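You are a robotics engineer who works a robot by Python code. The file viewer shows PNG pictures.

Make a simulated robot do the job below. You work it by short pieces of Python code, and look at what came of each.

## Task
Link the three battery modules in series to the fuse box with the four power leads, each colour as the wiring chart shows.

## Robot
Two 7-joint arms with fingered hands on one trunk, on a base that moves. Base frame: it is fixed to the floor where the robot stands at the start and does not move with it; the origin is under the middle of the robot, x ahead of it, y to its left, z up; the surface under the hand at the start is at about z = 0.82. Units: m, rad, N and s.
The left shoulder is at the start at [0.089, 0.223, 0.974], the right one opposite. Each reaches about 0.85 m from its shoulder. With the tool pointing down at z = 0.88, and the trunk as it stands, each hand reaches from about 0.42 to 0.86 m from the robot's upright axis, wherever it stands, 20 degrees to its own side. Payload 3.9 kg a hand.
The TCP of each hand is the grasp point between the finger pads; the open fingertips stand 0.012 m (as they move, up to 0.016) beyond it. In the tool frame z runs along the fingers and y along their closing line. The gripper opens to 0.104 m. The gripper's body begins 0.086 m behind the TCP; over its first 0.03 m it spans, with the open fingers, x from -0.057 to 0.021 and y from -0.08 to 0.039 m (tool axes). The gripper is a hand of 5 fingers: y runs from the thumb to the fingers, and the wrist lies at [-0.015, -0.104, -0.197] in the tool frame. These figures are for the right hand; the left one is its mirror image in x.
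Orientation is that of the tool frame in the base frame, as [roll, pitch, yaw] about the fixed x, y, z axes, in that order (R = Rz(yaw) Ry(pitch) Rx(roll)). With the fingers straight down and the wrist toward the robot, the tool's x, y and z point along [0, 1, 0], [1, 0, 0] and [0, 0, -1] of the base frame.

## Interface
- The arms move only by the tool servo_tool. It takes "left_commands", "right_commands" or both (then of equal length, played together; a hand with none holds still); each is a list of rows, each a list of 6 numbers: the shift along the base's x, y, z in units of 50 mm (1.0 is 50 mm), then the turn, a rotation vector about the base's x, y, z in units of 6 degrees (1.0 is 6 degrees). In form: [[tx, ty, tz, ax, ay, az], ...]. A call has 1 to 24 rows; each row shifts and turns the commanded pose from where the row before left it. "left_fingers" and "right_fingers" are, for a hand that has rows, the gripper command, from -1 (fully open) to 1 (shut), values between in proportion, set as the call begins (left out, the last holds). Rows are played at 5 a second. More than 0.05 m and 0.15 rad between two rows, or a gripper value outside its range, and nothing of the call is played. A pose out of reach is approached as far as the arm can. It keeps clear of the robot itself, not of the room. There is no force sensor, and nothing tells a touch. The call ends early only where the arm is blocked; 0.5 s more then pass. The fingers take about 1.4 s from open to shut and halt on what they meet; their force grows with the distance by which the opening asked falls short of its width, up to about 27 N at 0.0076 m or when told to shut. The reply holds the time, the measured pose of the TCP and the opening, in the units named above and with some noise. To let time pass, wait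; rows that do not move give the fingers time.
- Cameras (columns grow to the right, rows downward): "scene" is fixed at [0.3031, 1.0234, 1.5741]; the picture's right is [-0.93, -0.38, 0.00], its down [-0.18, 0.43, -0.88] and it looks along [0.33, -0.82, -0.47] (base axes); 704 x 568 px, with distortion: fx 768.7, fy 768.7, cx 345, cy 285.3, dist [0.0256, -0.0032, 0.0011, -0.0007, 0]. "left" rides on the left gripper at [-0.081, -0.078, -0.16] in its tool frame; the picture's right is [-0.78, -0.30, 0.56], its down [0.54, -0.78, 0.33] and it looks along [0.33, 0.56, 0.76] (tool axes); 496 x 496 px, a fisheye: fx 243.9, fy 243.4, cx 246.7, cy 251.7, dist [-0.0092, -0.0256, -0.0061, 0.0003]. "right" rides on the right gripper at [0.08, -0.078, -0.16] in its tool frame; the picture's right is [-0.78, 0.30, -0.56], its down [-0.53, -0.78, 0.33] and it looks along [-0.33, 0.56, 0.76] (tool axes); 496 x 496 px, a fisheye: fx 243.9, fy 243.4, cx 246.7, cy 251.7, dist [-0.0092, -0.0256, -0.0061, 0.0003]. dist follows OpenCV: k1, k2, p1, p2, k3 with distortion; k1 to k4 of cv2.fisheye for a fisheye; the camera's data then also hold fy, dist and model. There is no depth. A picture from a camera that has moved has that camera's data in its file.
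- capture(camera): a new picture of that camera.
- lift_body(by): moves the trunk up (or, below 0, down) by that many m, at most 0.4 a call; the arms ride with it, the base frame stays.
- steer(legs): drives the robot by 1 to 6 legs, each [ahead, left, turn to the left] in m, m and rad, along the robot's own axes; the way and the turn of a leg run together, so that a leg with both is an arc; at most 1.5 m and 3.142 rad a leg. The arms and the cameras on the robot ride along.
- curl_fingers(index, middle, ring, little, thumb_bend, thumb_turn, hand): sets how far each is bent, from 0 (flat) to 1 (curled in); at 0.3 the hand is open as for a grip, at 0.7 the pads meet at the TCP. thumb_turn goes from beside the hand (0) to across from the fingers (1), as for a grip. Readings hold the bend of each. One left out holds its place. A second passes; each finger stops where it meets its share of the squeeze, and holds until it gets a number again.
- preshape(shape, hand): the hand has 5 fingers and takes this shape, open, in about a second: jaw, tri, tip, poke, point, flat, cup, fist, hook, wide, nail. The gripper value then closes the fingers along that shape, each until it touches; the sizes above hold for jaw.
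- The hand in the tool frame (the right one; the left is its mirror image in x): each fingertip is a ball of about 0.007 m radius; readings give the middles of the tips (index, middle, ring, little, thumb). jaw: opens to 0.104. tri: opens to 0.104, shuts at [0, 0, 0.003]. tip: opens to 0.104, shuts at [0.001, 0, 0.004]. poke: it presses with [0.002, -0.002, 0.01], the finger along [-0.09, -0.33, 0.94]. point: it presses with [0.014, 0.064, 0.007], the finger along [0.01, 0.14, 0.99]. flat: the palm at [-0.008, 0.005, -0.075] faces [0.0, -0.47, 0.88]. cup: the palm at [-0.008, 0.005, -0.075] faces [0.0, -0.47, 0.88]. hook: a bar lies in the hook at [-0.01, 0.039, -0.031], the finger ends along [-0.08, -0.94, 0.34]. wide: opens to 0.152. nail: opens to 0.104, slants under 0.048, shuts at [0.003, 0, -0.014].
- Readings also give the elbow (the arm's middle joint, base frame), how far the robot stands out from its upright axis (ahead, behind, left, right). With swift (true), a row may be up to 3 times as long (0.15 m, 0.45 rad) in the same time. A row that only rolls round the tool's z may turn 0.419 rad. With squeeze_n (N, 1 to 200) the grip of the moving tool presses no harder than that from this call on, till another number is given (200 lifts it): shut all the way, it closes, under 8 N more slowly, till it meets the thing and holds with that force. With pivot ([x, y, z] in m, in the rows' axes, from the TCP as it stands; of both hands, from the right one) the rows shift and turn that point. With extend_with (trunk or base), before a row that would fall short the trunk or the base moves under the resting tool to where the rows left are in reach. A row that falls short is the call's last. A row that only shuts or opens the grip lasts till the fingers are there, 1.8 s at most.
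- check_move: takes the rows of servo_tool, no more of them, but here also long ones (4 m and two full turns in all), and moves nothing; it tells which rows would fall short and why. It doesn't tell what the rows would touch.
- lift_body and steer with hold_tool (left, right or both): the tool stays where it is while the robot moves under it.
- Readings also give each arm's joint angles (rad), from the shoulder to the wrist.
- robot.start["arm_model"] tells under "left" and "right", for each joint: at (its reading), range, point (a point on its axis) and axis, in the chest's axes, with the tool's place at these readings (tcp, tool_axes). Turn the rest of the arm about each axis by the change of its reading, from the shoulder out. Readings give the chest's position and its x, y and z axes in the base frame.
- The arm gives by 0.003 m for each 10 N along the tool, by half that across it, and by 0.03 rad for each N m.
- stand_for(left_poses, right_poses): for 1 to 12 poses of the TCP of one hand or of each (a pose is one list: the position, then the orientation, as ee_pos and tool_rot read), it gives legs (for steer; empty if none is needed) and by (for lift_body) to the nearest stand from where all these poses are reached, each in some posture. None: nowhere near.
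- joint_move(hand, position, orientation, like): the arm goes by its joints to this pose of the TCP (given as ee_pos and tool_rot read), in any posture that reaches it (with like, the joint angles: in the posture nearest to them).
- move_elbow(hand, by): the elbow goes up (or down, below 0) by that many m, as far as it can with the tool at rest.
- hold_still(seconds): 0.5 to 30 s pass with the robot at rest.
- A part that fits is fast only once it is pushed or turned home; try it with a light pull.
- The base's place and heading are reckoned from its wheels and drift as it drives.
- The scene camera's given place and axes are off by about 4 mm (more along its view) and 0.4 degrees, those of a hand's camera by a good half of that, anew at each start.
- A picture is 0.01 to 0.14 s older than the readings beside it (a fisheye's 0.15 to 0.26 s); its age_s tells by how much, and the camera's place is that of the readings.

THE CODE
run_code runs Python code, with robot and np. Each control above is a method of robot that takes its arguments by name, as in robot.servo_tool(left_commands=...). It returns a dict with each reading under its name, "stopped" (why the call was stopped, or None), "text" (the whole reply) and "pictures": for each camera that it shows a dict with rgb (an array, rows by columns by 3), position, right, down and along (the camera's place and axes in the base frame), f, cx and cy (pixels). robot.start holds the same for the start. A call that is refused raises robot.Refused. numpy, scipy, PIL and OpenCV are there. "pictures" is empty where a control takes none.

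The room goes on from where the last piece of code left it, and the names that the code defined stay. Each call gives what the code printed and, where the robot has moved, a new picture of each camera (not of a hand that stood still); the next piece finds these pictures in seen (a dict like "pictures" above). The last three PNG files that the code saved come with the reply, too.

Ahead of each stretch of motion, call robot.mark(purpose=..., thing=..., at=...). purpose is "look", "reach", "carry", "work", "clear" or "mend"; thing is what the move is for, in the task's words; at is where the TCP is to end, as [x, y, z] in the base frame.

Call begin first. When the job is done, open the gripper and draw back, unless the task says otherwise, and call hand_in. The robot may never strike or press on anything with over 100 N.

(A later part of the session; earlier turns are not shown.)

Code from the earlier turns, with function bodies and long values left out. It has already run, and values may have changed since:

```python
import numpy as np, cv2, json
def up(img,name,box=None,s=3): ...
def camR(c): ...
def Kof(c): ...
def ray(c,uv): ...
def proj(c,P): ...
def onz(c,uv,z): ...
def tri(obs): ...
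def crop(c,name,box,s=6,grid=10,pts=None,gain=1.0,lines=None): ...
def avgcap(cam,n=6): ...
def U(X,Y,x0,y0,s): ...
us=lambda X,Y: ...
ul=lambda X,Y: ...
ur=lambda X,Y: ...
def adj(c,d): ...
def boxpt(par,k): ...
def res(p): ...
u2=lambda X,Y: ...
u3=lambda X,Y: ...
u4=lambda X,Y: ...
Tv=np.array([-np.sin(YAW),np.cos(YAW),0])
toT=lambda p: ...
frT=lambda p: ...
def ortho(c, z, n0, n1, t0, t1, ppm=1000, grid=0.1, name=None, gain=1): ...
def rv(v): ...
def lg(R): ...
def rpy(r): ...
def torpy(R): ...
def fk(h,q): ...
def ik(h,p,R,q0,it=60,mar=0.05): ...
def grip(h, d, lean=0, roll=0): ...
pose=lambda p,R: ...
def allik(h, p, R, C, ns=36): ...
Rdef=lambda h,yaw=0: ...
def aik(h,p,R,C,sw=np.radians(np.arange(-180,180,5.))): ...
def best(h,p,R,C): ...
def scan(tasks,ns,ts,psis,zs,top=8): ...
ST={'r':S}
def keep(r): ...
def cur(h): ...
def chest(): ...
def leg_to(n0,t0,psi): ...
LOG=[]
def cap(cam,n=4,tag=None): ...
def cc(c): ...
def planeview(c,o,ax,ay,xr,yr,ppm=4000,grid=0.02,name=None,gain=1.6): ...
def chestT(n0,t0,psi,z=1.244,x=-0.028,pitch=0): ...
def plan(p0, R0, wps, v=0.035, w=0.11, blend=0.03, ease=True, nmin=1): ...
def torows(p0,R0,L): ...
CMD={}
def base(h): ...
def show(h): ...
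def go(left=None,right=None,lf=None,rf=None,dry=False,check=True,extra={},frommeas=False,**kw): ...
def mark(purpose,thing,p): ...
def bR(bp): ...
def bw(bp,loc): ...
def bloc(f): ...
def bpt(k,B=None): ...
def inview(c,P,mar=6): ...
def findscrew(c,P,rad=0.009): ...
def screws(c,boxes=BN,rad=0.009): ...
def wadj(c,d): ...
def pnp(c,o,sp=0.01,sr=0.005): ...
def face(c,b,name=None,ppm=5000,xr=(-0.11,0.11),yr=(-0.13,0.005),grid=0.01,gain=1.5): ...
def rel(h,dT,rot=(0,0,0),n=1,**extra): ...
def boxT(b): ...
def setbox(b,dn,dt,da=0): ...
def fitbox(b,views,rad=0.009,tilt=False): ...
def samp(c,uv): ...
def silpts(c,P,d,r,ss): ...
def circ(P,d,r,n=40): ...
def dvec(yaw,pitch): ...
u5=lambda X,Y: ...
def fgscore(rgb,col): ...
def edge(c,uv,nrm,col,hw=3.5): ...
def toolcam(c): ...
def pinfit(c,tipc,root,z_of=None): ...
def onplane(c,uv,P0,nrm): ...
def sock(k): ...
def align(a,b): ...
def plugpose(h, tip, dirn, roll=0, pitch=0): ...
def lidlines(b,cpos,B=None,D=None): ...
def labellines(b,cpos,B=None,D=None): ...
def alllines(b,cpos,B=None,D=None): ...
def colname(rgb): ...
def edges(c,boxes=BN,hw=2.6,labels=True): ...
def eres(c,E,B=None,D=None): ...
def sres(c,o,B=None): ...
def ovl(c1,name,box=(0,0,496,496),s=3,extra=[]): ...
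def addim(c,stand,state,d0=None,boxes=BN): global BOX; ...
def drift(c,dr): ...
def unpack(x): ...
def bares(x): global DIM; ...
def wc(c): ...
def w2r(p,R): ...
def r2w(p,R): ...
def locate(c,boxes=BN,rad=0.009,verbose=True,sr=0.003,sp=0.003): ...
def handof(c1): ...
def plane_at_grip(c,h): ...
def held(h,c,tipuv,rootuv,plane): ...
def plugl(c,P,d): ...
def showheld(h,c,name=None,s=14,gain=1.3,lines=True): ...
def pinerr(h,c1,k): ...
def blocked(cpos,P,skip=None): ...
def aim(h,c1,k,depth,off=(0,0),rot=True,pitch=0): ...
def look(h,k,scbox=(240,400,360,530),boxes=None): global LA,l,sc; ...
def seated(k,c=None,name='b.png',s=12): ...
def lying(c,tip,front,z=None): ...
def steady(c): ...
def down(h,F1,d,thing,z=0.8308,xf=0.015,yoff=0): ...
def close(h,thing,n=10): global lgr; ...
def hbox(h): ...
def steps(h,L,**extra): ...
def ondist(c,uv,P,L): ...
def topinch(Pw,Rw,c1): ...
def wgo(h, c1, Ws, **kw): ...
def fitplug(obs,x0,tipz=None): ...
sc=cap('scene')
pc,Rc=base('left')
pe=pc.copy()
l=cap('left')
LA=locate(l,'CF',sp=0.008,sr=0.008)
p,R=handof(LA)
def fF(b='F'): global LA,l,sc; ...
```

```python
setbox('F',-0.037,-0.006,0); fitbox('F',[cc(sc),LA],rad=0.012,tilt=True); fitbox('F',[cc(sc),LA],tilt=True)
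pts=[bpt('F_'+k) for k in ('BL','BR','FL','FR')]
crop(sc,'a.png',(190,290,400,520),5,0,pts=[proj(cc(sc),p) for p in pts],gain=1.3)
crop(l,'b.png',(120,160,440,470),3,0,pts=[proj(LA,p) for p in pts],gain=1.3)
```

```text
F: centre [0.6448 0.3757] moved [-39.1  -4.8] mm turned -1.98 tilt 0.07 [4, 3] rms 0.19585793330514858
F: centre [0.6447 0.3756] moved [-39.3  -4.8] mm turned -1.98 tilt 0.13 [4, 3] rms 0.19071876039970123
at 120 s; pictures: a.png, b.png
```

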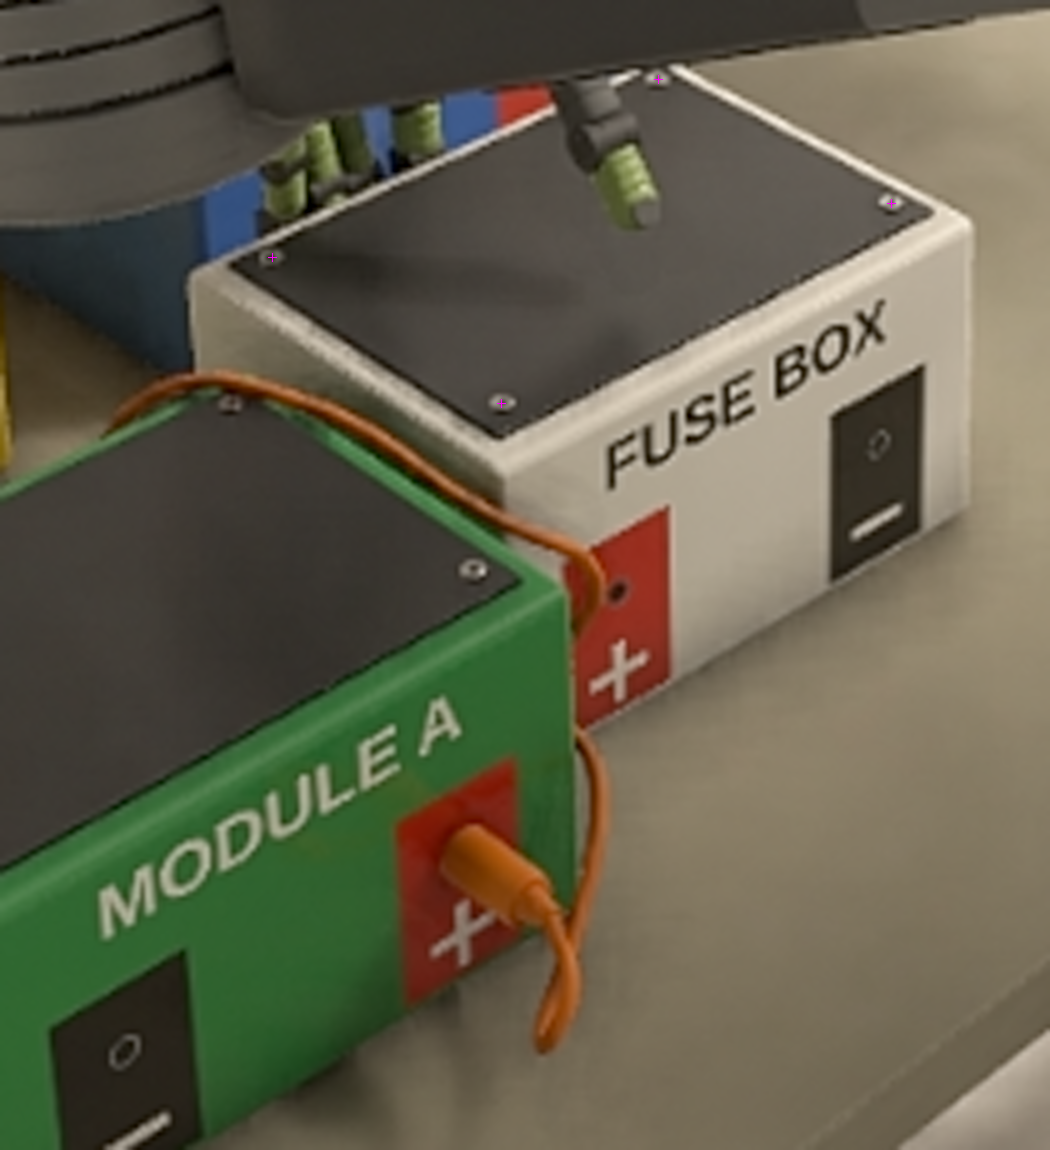

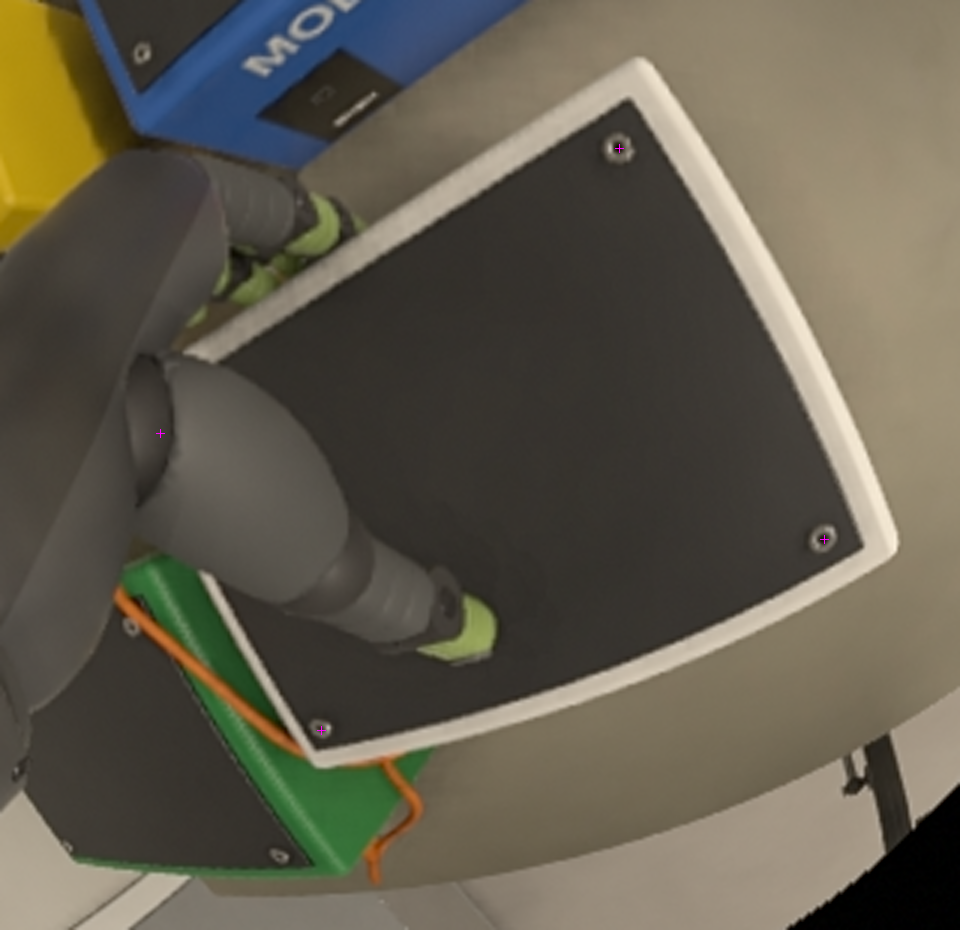

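```python
rel('left',[-0.028,-0.009,0],rot=(0,0,4),n=8)
print(ST['r']['left_fingertips'])
def fF(b='F',guess=None):
    global l,sc,LA
    l=cap('left'); sc=cap('scene'); LA=locate(l,'ABC' if b=='F' else 'BC',sp=0.008,sr=0.008)
    if guess is not None: setbox(b,*guess)
    fitbox(b,[cc(sc),LA],rad=0.013,tilt=True); fitbox(b,[cc(sc),LA],tilt=True); print('hand',toT(handof(LA)[0]))
fF('F',(-0.067,-0.014,0))
pts=[bpt('F_'+k) for k in ('BL','BR','FL','FR')]
crop(sc,'a.png',(190,290,430,520),5,0,pts=[proj(cc(sc),p) for p in pts],gain=1.3)
crop(l,'b.png',(100,130,440,470),3,0,pts=[proj(LA,p) for p in pts],gain=1.3)
```

```text
t=122.4 left T=[0.6407 0.3725 0.9426] w=0.0959 q=[1.337, 0.911, -1.555, 2.066, 1.121, -1.405, 1.267] elb=[0.4794 0.6548 1.1914] err_mm=[8.7 0.9 2.6] err_deg=[-0.04 -1.05 -0.01]
[[-0.0066, 0.0568, 0.0029], [0.011, 0.0593, 0.0042], [0.0276, 0.0605, 0.0003], [0.0433, 0.0572, -0.0185], [0.0001, -0.0601, 0.0014]]
left 7 screws 112 edge pts; shift [-4.2  0.7  1.2] turn [-0.02 -0.05 -0.07] res 0.67 0.09
F: centre [0.6181 0.3721] moved [-65.9  -8.3] mm turned -2.61 tilt -0.41 [4, 4] rms 1.5229683581243834
F: centre [0.6183 0.3721] moved [-65.6  -8.3] mm turned -2.58 tilt -0.5 [4, 4] rms 1.4373380836338978
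hand [0.6459 0.3726 0.941 ]
at 124 s; pictures: scene, left, a.png, b.png
```

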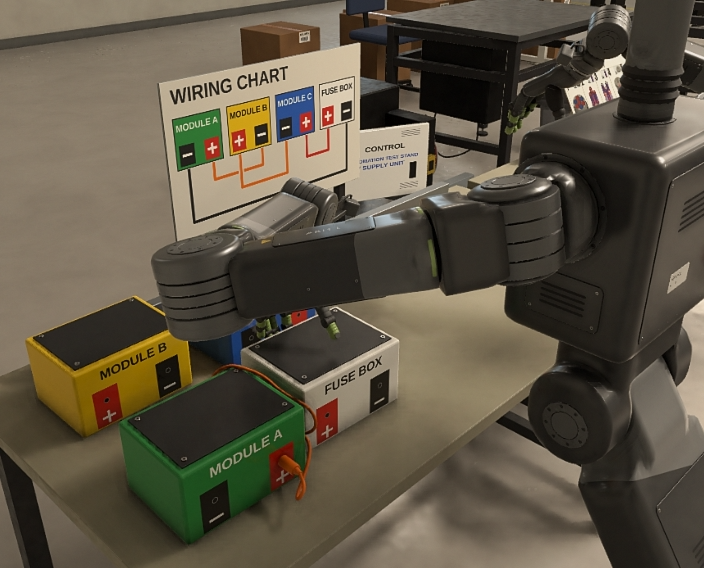

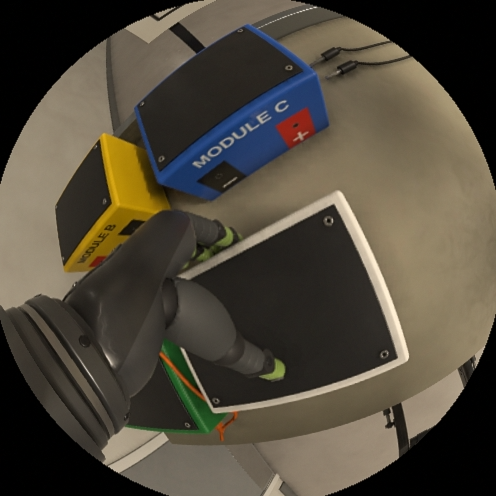

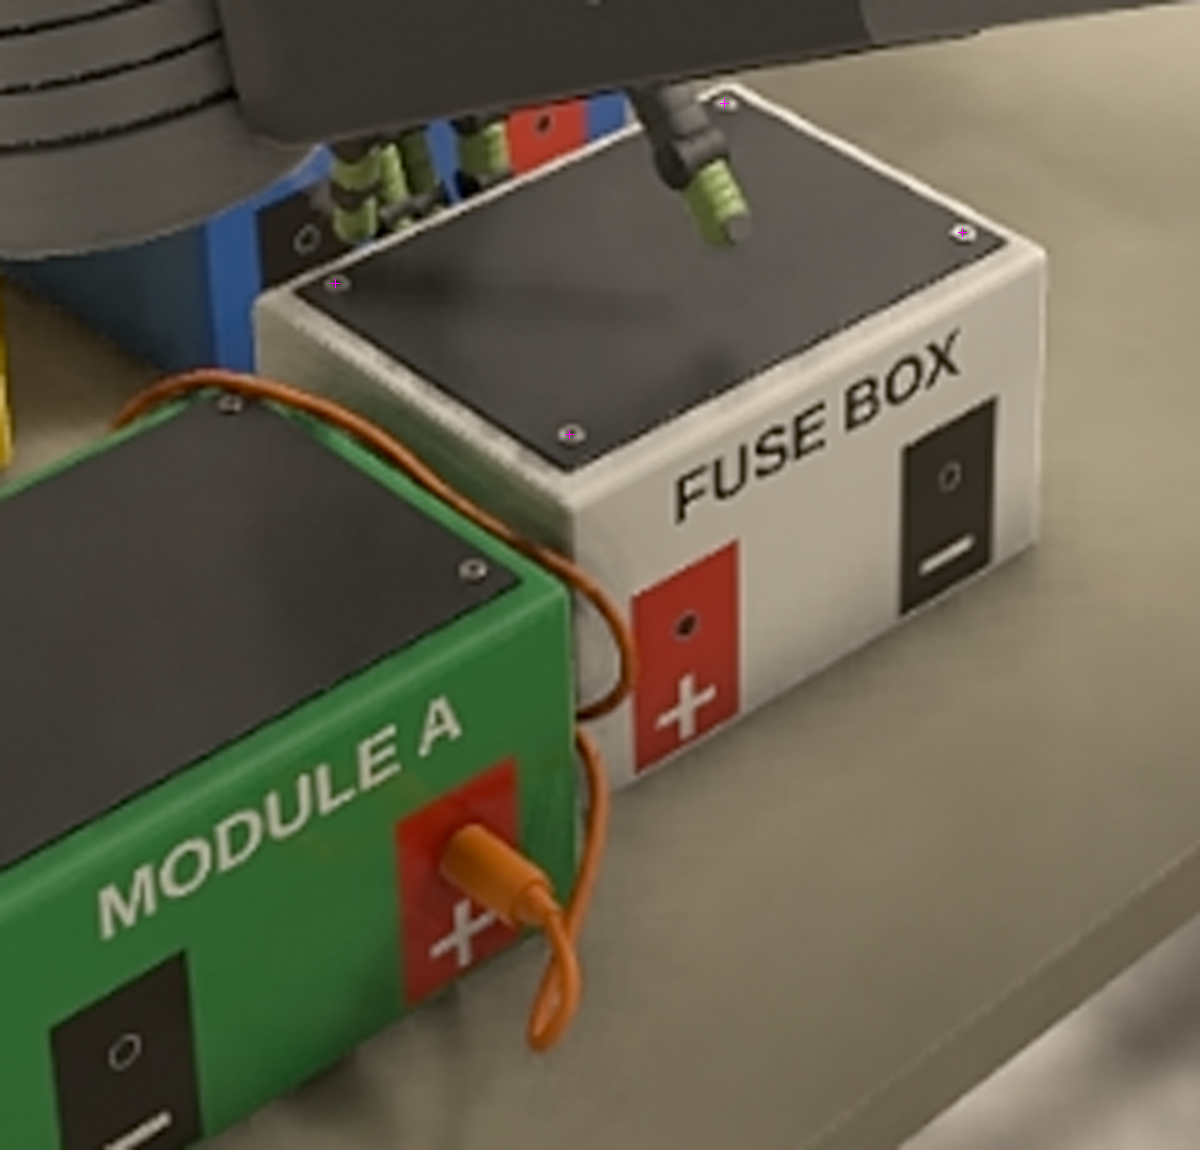

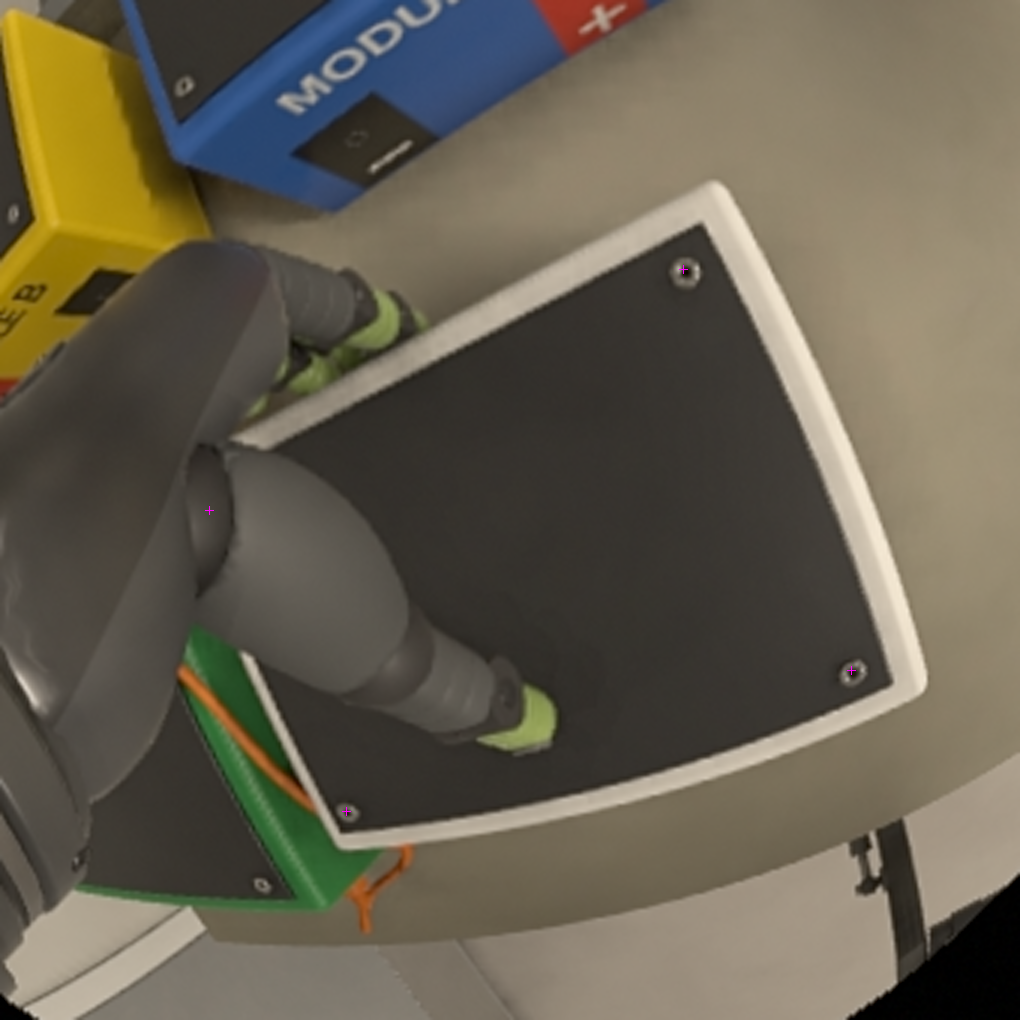

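```python
steps('left',[frT([-0.004,-0.0007,0.0003])]*6)
print(ST['r']['left_fingertips'])
fF('F',(-0.091,-0.012,-2.5))
pts=[bpt('F_'+k) for k in ('BL','BR','FL','FR')]
crop(sc,'a.png',(190,290,430,520),5,0,pts=[proj(cc(sc),p) for p in pts],gain=1.3)
crop(l,'b.png',(60,130,440,470),3,0,pts=[proj(LA,p) for p in pts],gain=1.3)
```

```text
t=128.1 left T=[0.6168 0.3682 0.9417] w=0.0959 q=[1.363, 0.934, -1.588, 2.159, 1.117, -1.421, 1.339] elb=[0.4758 0.6581 1.1961] err_mm=[ 8.8  0.8 -0.1] err_deg=[-0.04 -1.05 -0.01]
[[-0.0065, 0.0566, 0.003], [0.011, 0.0593, 0.0042], [0.0267, 0.059, 0.0003], [0.0433, 0.0572, -0.0185], [0.0001, -0.0601, 0.0014]]
left 8 screws 120 edge pts; shift [-3.7  0.4  0.8] turn [-0.03  0.02  0.02] res 0.51 0.1
F: centre [0.5931 0.3687] moved [-90.8 -11.8] mm turned -2.61 tilt 0.01 [4, 3] rms 0.16298293945631764
F: centre [0.5931 0.3687] moved [-90.8 -11.8] mm turned -2.56 tilt 0.02 [4, 3] rms 0.16512246182870888
hand [0.6218 0.3687 0.9426]
at 130 s; pictures: scene, left, a.png, b.png
```

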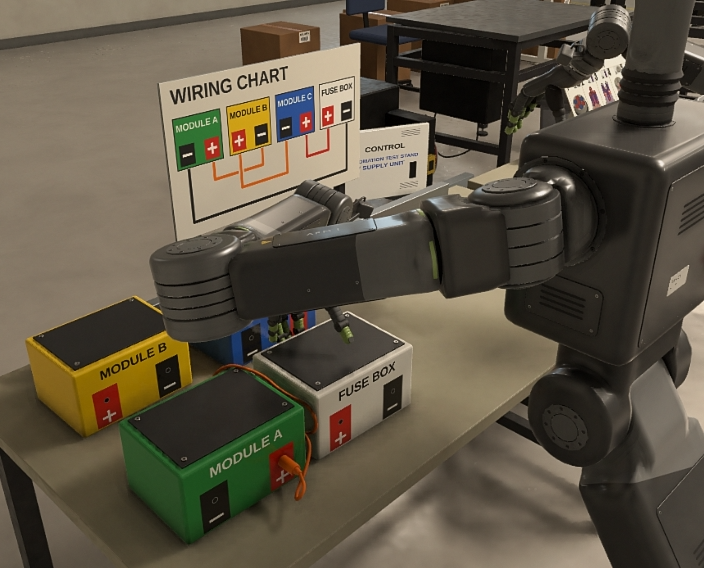

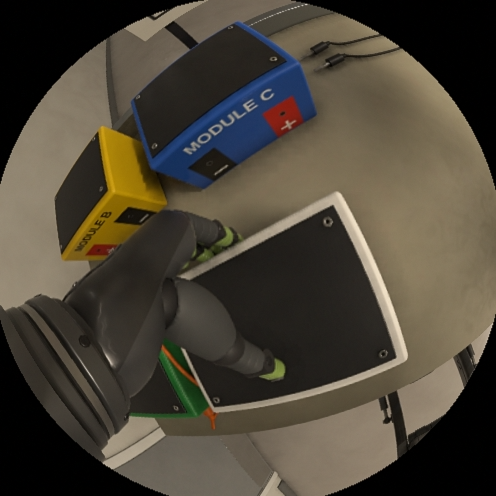

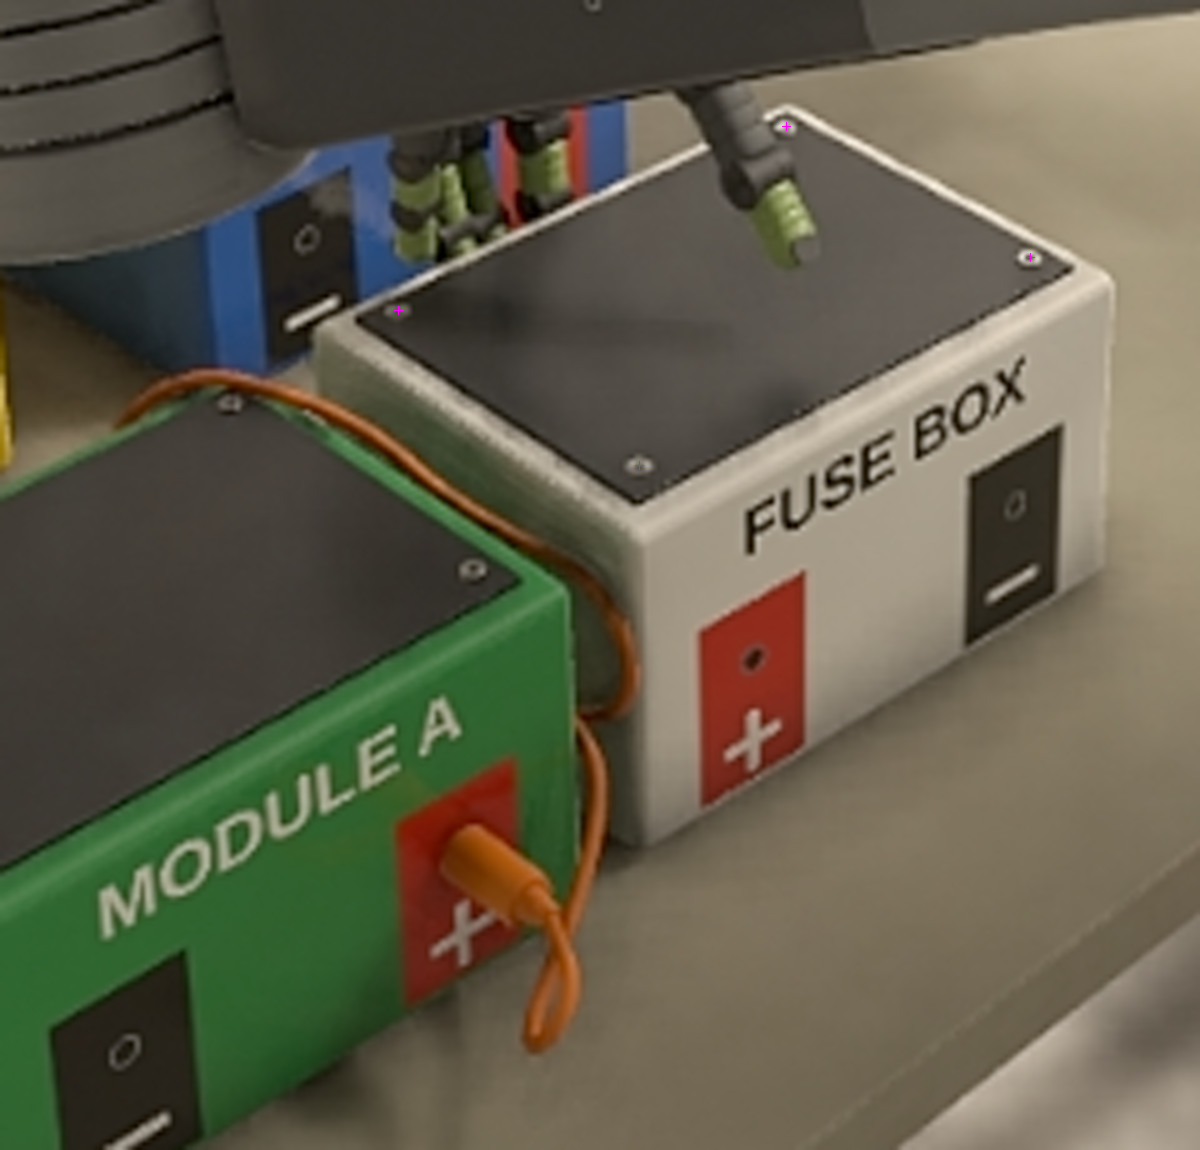

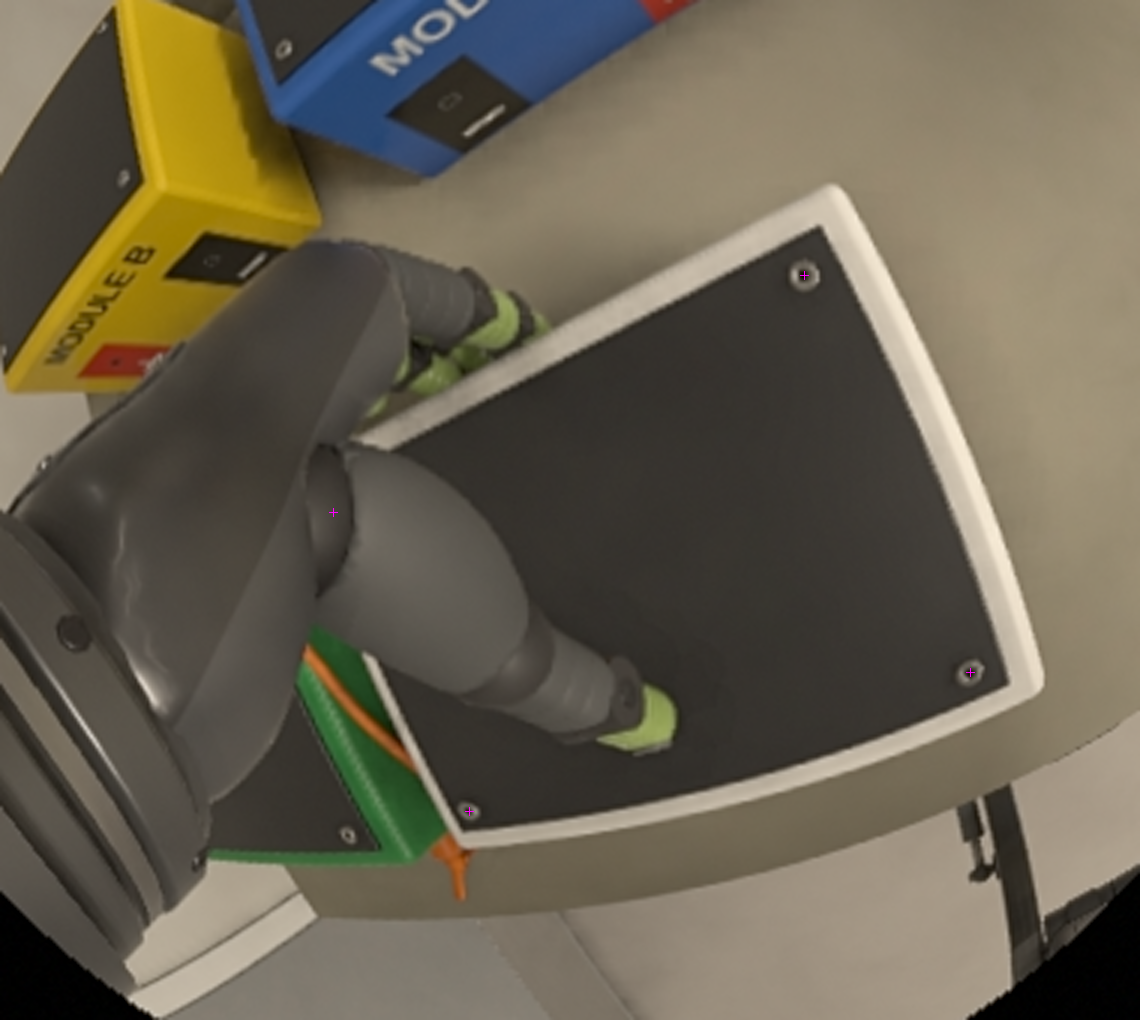

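```python
pc,Rc=CMD['left']
Rs=rv(Tv*np.radians(20))@Rdef('left')
pe=frT([0.655,0.575,0.995])
mark('mend','orange lead',pe)
wp=[(pc+frT([0.022,0,-0.003]),Rc),(pc+frT([0.035,0.005,0.05]),Rc),(frT([0.65,0.47,1.0]),Rs),(pe,Rs)]
go(left=wp,v=0.03,blend=0.012)
l=cap('left'); sc=cap('scene'); LA=locate(l,'ABCF',sp=0.008,sr=0.008); print(toT(handof(LA)[0]))
crop(l,'a.png',(150,150,400,400),4,10,gain=1.5)
```

```text
t=134.1 left T=[0.646  0.5721 0.9954] w=0.0963 q=[1.384, 1.375, -1.449, 1.925, 1.363, -1.286, 0.576] elb=[0.3487 0.7252 1.232 ] err_mm=[-9.  -2.9  0.4] err_deg=[-0.    0.95  0.04]
left 11 screws 163 edge pts; shift [-4.6 -0.1  0.7] turn [ 0.08 -0.01  0.06] res 0.61 0.1
[0.6521 0.571  0.9955]
at 136 s; pictures: scene, left, a.png
```

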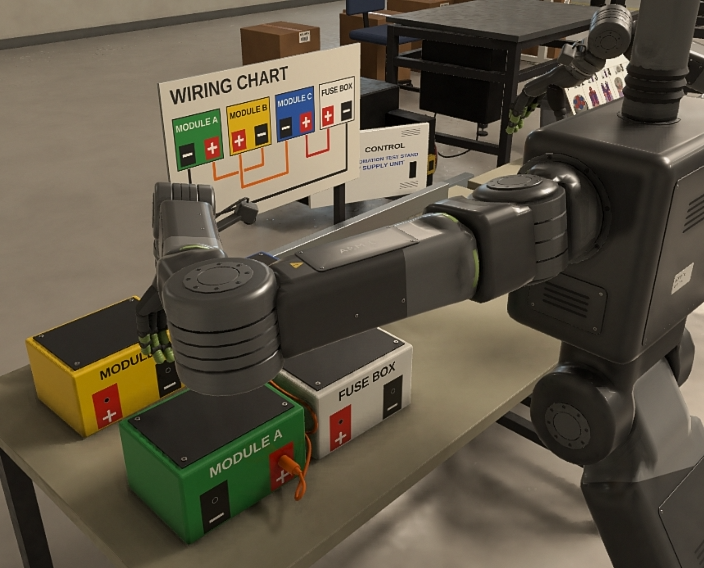

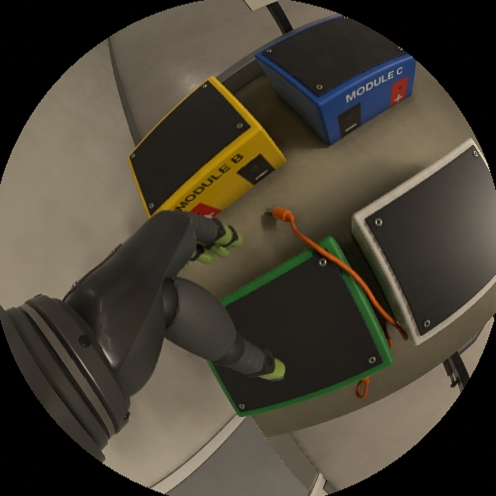

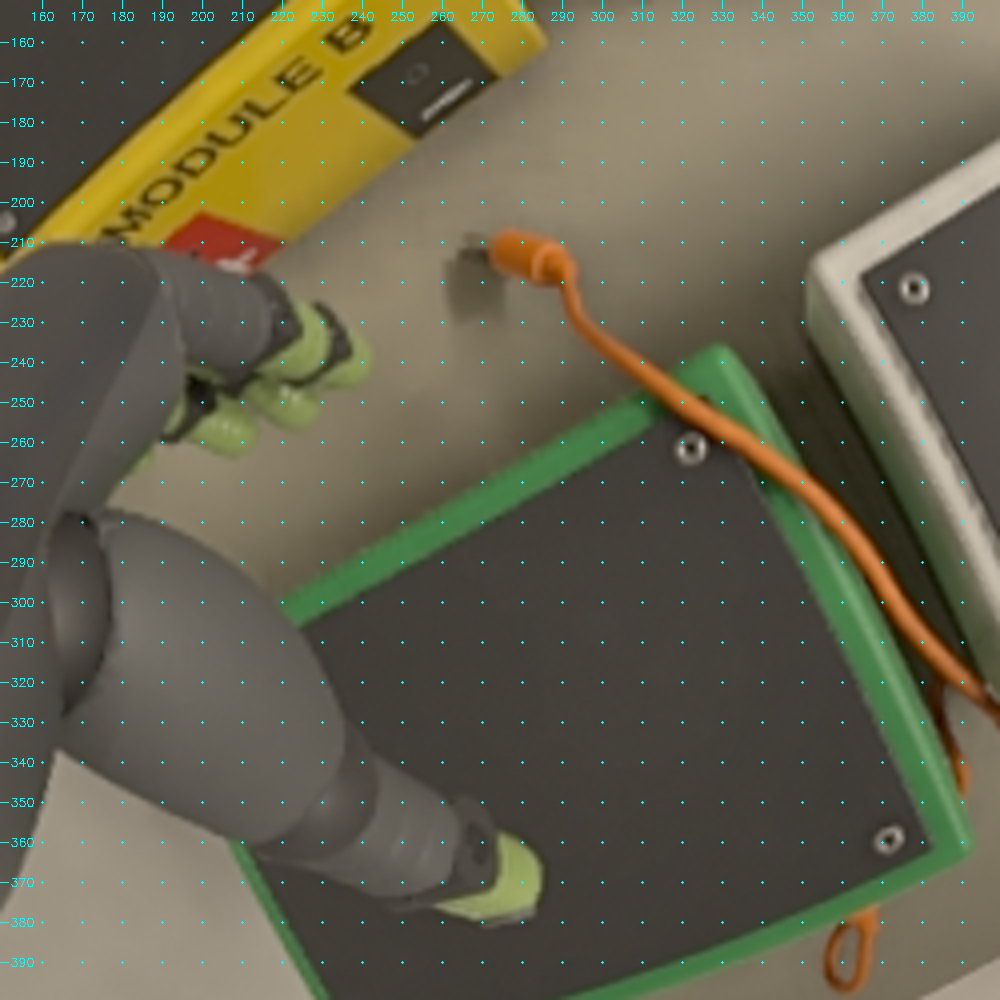

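```python
print(ST['r']['text'][:1500])
for i,c in enumerate(LOG[-22:]):
    print(len(LOG)-22+i,c['cam'],c['st']['t'],toT(np.array(c['st']['left_ee_pos'])),toT(c['position']))
print('tip',toT(onz(LA,(265,213),0.8246)))
for uv in [(290,220),(294,230),(305,240),(320,250),(335,259),(350,270)]:
    print(uv,[toT(onz(LA,uv,z))[:2].round(3).tolist() for z in (0.86,0.88,0.9,0.92,0.94)])
```

```text
t: 134.1
left_ee_pos: [0.8162, 0.2799, 0.9954]
left_tool_rot: [-2.776, 0.0, 1.177]
left_gripper_width: 0.0963
left_shape: jaw
left_bend: [0.31, 0.3, 0.3, 0.3, 0.34, 0.97]
left_fingertips: [[-0.006, 0.0586, 0.0026], [0.011, 0.0593, 0.0042], [0.0281, 0.0592, 0.0], [0.0433, 0.0572, -0.0185], [0.0001, -0.0601, 0.0014]]
left_joint angles: [1.384, 1.375, -1.449, 1.925, 1.363, -1.286, 0.576]
left_elbow: [0.6006, 0.5355, 1.232]
right_ee_pos: [0.4907, -0.43, 1.139]
right_tool_rot: [-3.139, 0.0, 1.174]
right_gripper_width: 0.1037
right_shape: jaw
right_bend: [0.3, 0.3, 0.3, 0.3, 0.3, 0.97]
right_fingertips: [[0.0063, 0.0571, 0.0039], [-0.0106, 0.0589, 0.0033], [-0.0279, 0.06, -0.0011], [-0.0432, 0.0564, -0.0194], [-0.0006, -0.0583, 0.0016]]
right_joint angles: [2.419, 1.653, -2.04, 2.196, 1.396, -1.36, 0.565]
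right_elbow: [0.1051, -0.4378, 1.233]
left joints allow a turn about the tool's z of: [2.618, -2.793]
trunk travel left (down, up): [-0.357, 0.034]
robot x, y, heading: [0.3057, 0.0771, -0.4]
stands out: [0.473, 0.327, 0.607, 0.618]
chest position: [0.2812, 0.086, 1.2461]
chest axes: [[0.9223, -0.3863, -0.0043], [0.3863, 0.9224, 0.0001], [0.0039, -0.0017, 1.0]]
58 left 89.0 [0.7515 0.5579 0.861 ] [0.8141 0.4759 1.028 ]
59 left 90.9 [0.7472 0.5577 0.8323] [0.8107 0.4765 0.9994]
60 left 92.3 [0.7471 0.558  0.8319] [0.8107 0.4771 0.999 ]
61 scene 92.3 [0.7471 0.558  0.8319] [-0.1135  1.0613  1.5741]
62 left 94.8 [0.7476 0.5535 0.8829] [0.8312 0.4835 1.0452]
63 left 96.7 [0.7508 0.5504 0.8784] [0.8492 0.5001 1.0379]
64 left 99.1 [0.7436 0.5459 0.8421] [0.843  0.4955 1.0024]
65 left 106.6 [0.7129 0.3904 0.9846] [0.7073 0.3093 1.1632]
66 scene 106.6 [0.7129 0.3904 0.9846] [-0.1135  1.0613  1.5741]
67 scene 106.6 [0.7129 0.3904 0.9846] [-0.1135  1.0613  1.5741]
68 left 106.6 [0.7129 0.3904 0.9846] [0.7071 0.3088 1.163 ]
69 left 114.9 [0.7121 0.39   0.9351] [0.7    0.3081 1.1112]
70 left 117.9 [0.6989 0.3896 0.9386] [0.6905 0.308  1.1147]
71 scene 117.9 [0.6989 0.3896 0.9386] [-0.1135  1.0613  1.5741]
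72 left 120.2 [0.6664 0.3808 0.94  ] [0.6596 0.3001 1.1178]
73 scene 120.2 [0.6664 0.3808 0.94  ] [-0.1135  1.0613  1.5741]
74 left 122.4 [0.6407 0.3725 0.9426] [0.6368 0.292  1.1178]
75 scene 122.4 [0.6407 0.3725 0.9426] [-0.1135  1.0613  1.5741]
76 left 128.1 [0.6168 0.3682 0.9417] [0.6123 0.2878 1.1196]
77 scene 128.1 [0.6168 0.3682 0.9417] [-0.1135  1.0613  1.5741]
78 left 134.1 [0.646  0.5721 0.9954] [0.6306 0.4905 1.1718]
79 scene 134.1 [0.646  0.5721 0.9954] [-0.1135  1.0613  1.5741]
tip [0.7648 0.5578 0.8246]
(290, 220) [[0.723, 0.527], [0.718, 0.524], [0.712, 0.522], [0.707, 0.519], [0.701, 0.517]]
(294, 230) [[0.709, 0.53], [0.704, 0.527], [0.7, 0.524], [0.695, 0.522], [0.69, 0.519]]
(305, 240) [[0.689, 0.524], [0.686, 0.522], [0.683, 0.52], [0.679, 0.517], [0.676, 0.515]]
(320, 250) [[0.668, 0.515], [0.666, 0.513], [0.664, 0.511], [0.662, 0.51], [0.66, 0.508]]
(335, 259) [[0.648, 0.504], [0.647, 0.503], [0.646, 0.502], [0.646, 0.501], [0.645, 0.5]]
(350, 270) [[0.626, 0.495], [0.626, 0.495], [0.627, 0.494], [0.628, 0.494], [0.629, 0.493]]
at 136 s; pictures: none, as the robot has not moved
```

```python
CMD.clear()
C=chestT(0.255,0.19,0)
print(toT(np.array(ST['r']['chest position'])),toT(C[0]))
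for P in ([0.74,0.53,0.831],[0.73,0.49,0.831]):
  for a in range(-20,80,10):
    d=frT([np.cos(np.radians(a)),np.sin(np.radians(a)),0])
    s,q,e=best('left',frT(P),grip('left',d,2,2),C); print(P,a,round(s,2),None if q is None else np.round(q,2))
print([ (j['range']) for j in robot.start['arm_model']['left']['joints']] if 'joints' in robot.start['arm_model']['left'] else robot.start['arm_model']['left'])
```

```text
[0.2266 0.1875 1.2461] [0.227 0.19  1.244]
[0.74, 0.53, 0.831] -20 0.55 [ 1.31  0.77 -1.91  1.58  0.77 -1.46  2.32]
[0.74, 0.53, 0.831] -10 0.53 [ 1.39  0.69 -2.02  1.51  0.93 -1.48  2.46]
[0.74, 0.53, 0.831] 0 0.45 [ 1.39  0.64 -2.01  1.42  1.03 -1.54  2.56]
[0.74, 0.53, 0.831] 10 0.37 [ 1.32  0.62 -1.89  1.32  1.07 -1.63  2.61]
[0.74, 0.53, 0.831] 20 0.31 [ 1.32  0.57 -1.88  1.22  1.16 -1.67  2.7 ]
[0.74, 0.53, 0.831] 30 0.25 [ 1.26  0.54 -1.77  1.11  1.18 -1.75  2.76]
[0.74, 0.53, 0.831] 40 0.18 [ 1.22  0.5  -1.66  0.98  1.19 -1.82  2.82]
[0.74, 0.53, 0.831] 50 0.16 [ 0.87 -0.22  0.69  0.86 -1.25 -1.85  2.04]
[0.74, 0.53, 0.831] 60 0.2 [ 1.43 -0.19  2.31  0.72 -2.67 -1.42  2.42]
[0.74, 0.53, 0.831] 70 0.28 [ 1.37 -0.12  2.22  0.57 -2.52 -1.57  2.55]
[0.73, 0.49, 0.831] -20 0.51 [ 1.4   0.67 -2.05  1.62  0.85 -1.47  2.46]
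[0.73, 0.49, 0.831] -10 0.44 [ 1.4   0.62 -2.04  1.55  0.96 -1.53  2.56]
[0.73, 0.49, 0.831] 0 0.38 [ 1.34  0.6  -1.93  1.46  1.01 -1.63  2.62]
[0.73, 0.49, 0.831] 10 0.29 [ 1.34  0.55 -1.92  1.37  1.11 -1.67  2.71]
[0.73, 0.49, 0.831] 20 0.23 [ 1.28  0.53 -1.81  1.27  1.14 -1.75  2.77]
[0.73, 0.49, 0.831] 30 0.16 [ 1.22  0.5  -1.7   1.16  1.15 -1.82  2.84]
[0.73, 0.49, 0.831] 40 0.1 [ 0.72 -0.27  0.43  1.05 -1.13 -1.9   1.92]
[0.73, 0.49, 0.831] 50 0.1 [ 0.82 -0.3   0.63  0.94 -1.24 -1.9   2.07]
[0.73, 0.49, 0.831] 60 0.13 [ 1.48 -0.27  2.4   0.83 -2.71 -1.38  2.48]
[0.73, 0.49, 0.831] 70 0.17 [ 1.45 -0.21  2.39  0.72 -2.64 -1.5   2.61]
{'at': [2.35759, 0.06615, -1.06308, 1.33448, 1.29486, -2.01202, 1.17129], 'range': [[-1.15192, 2.96706], [-0.40143, 2.56563], [-2.56563, 2.56563], [0.03491, 2.51327], [-2.86234, 2.86234], [-2.00713, 2.00713], [-3.00197, 3.00197]], 'point': [[0.0381, 0.1556, -0.0001], [0.0381, 0.2251, -0.0002], [0.1072, 0.2317, 0.0693], [0.2624, 0.2296, 0.2394], [0.2648, 0.1546, 0.3036], [0.2377, -0.0163, 0.4147], [0.2818, -0.0164, 0.3818]], 'axis': [[-0.0006, -1.0, 0.002], [-0.7095, 0.0018, 0.7047], [-0.7032, -0.0671, -0.7078], [0.6423, -0.4866, -0.5921], [0.1315, 0.8311, -0.5403], [-0.5515, -0.3916, -0.7366], [-0.801, 0.0021, 0.5986]], 'slides': [False, False, False, False, False, False, False], 'tcp': [0.3931, -0.0319, 0.2546], 'tool_axes': [[0.0, 1.0, -0.0035], [0.9602, 0.001, 0.2794], [0.2794, -0.0033, -0.9602]]}
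at 136 s; pictures: none, as the robot has not moved
```

```python
s77=cc(LOG[77]); L=[];P=[]
for uv in [(290,220),(294,230),(305,240),(320,250)]:
    L.append(np.array([proj(s77,onz(LA,uv,z)) for z in np.arange(0.86,0.961,0.02)])); P+=list(L[-1])
crop(LOG[77],'a.png',(190,345,270,415),12,10,pts=P,lines=L,gain=1.3)
c68=locate(LOG[68],'C',sp=0.008,sr=0.008)
L=[];P=[]
for uv in [(290,220),(294,230),(305,240),(320,250)]:
    L.append(np.array([proj(c68,onz(LA,uv,z)) for z in np.arange(0.86,0.961,0.02)])); P+=list(L[-1])
crop(LOG[68],'b.png',(150,250,260,400),7,10,pts=P,lines=L,gain=1.5)
```

```text
left 4 screws 60 edge pts; shift [-4.2  1.4  0.2] turn [-0.15 -0.07 -0.16] res 0.2 0.11
at 136 s; pictures: a.png, b.png
```

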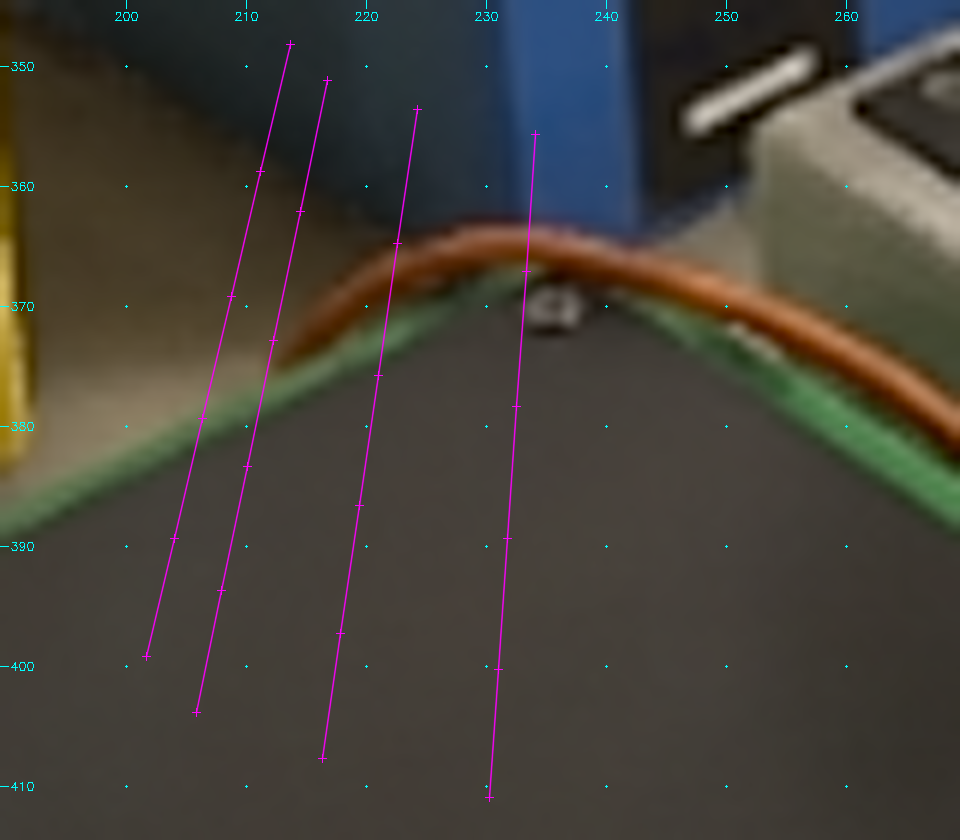

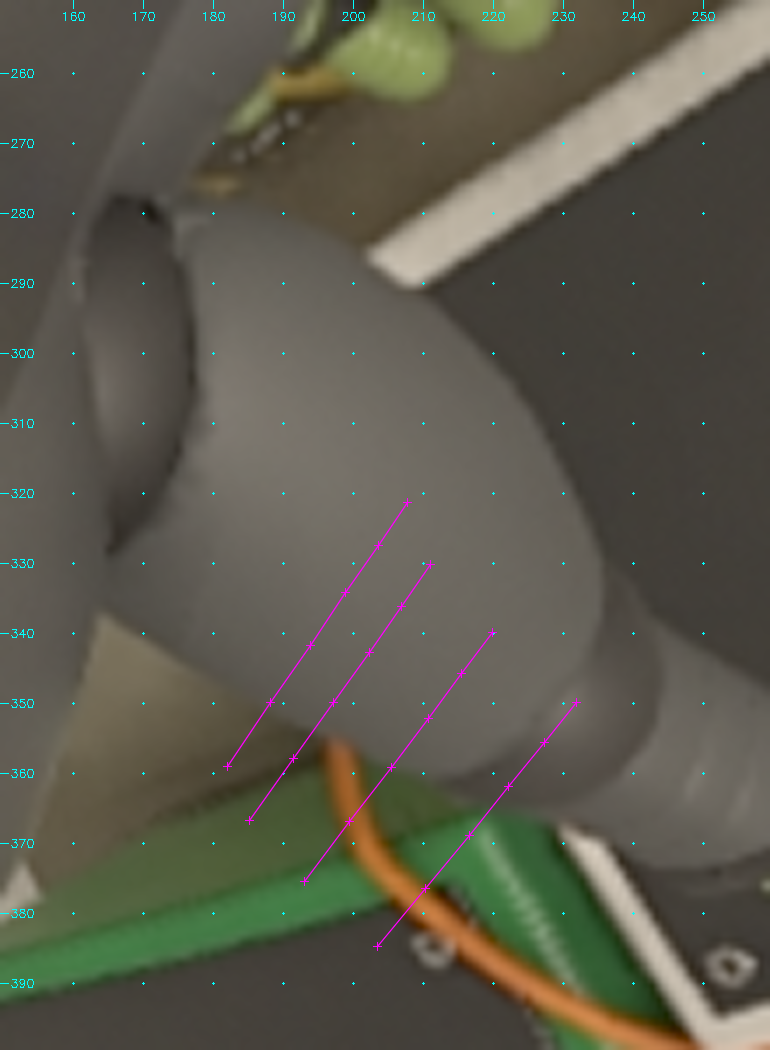

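```python
Rs=rv(Tv*np.radians(22))@Rdef('left')
pe=frT([0.625,0.486,0.933])
mark('mend','orange lead',pe)
go(left=[(frT([0.630,0.562,0.94]),Rs),(frT([0.626,0.54,0.933]),Rs),(pe,Rs)],v=0.016,blend=0.008)
l=cap('left'); sc=cap('scene'); LA=locate(l,'BCF',sp=0.008,sr=0.008); print(toT(handof(LA)[0]))
crop(l,'a.png',(130,130,400,400),4,10,gain=1.5)
crop(sc,'b.png',(150,300,400,520),4,0,gain=1.3)
```

```text
t=139.3 left T=[0.6247 0.4859 0.9336] w=0.0963 q=[1.297, 1.229, -1.553, 2.065, 1.161, -1.237, 0.904] elb=[0.394  0.7121 1.2104] err_mm=[-0.3 -0.1  0.6] err_deg=[ 0.34  0.15 -0.02]
left 8 screws 131 edge pts; shift [-3.   0.5 -1. ] turn [0.05 0.05 0.04] res 0.57 0.1
[0.6316 0.4862 0.9328]
at 141 s; pictures: scene, left, a.png, b.png
```

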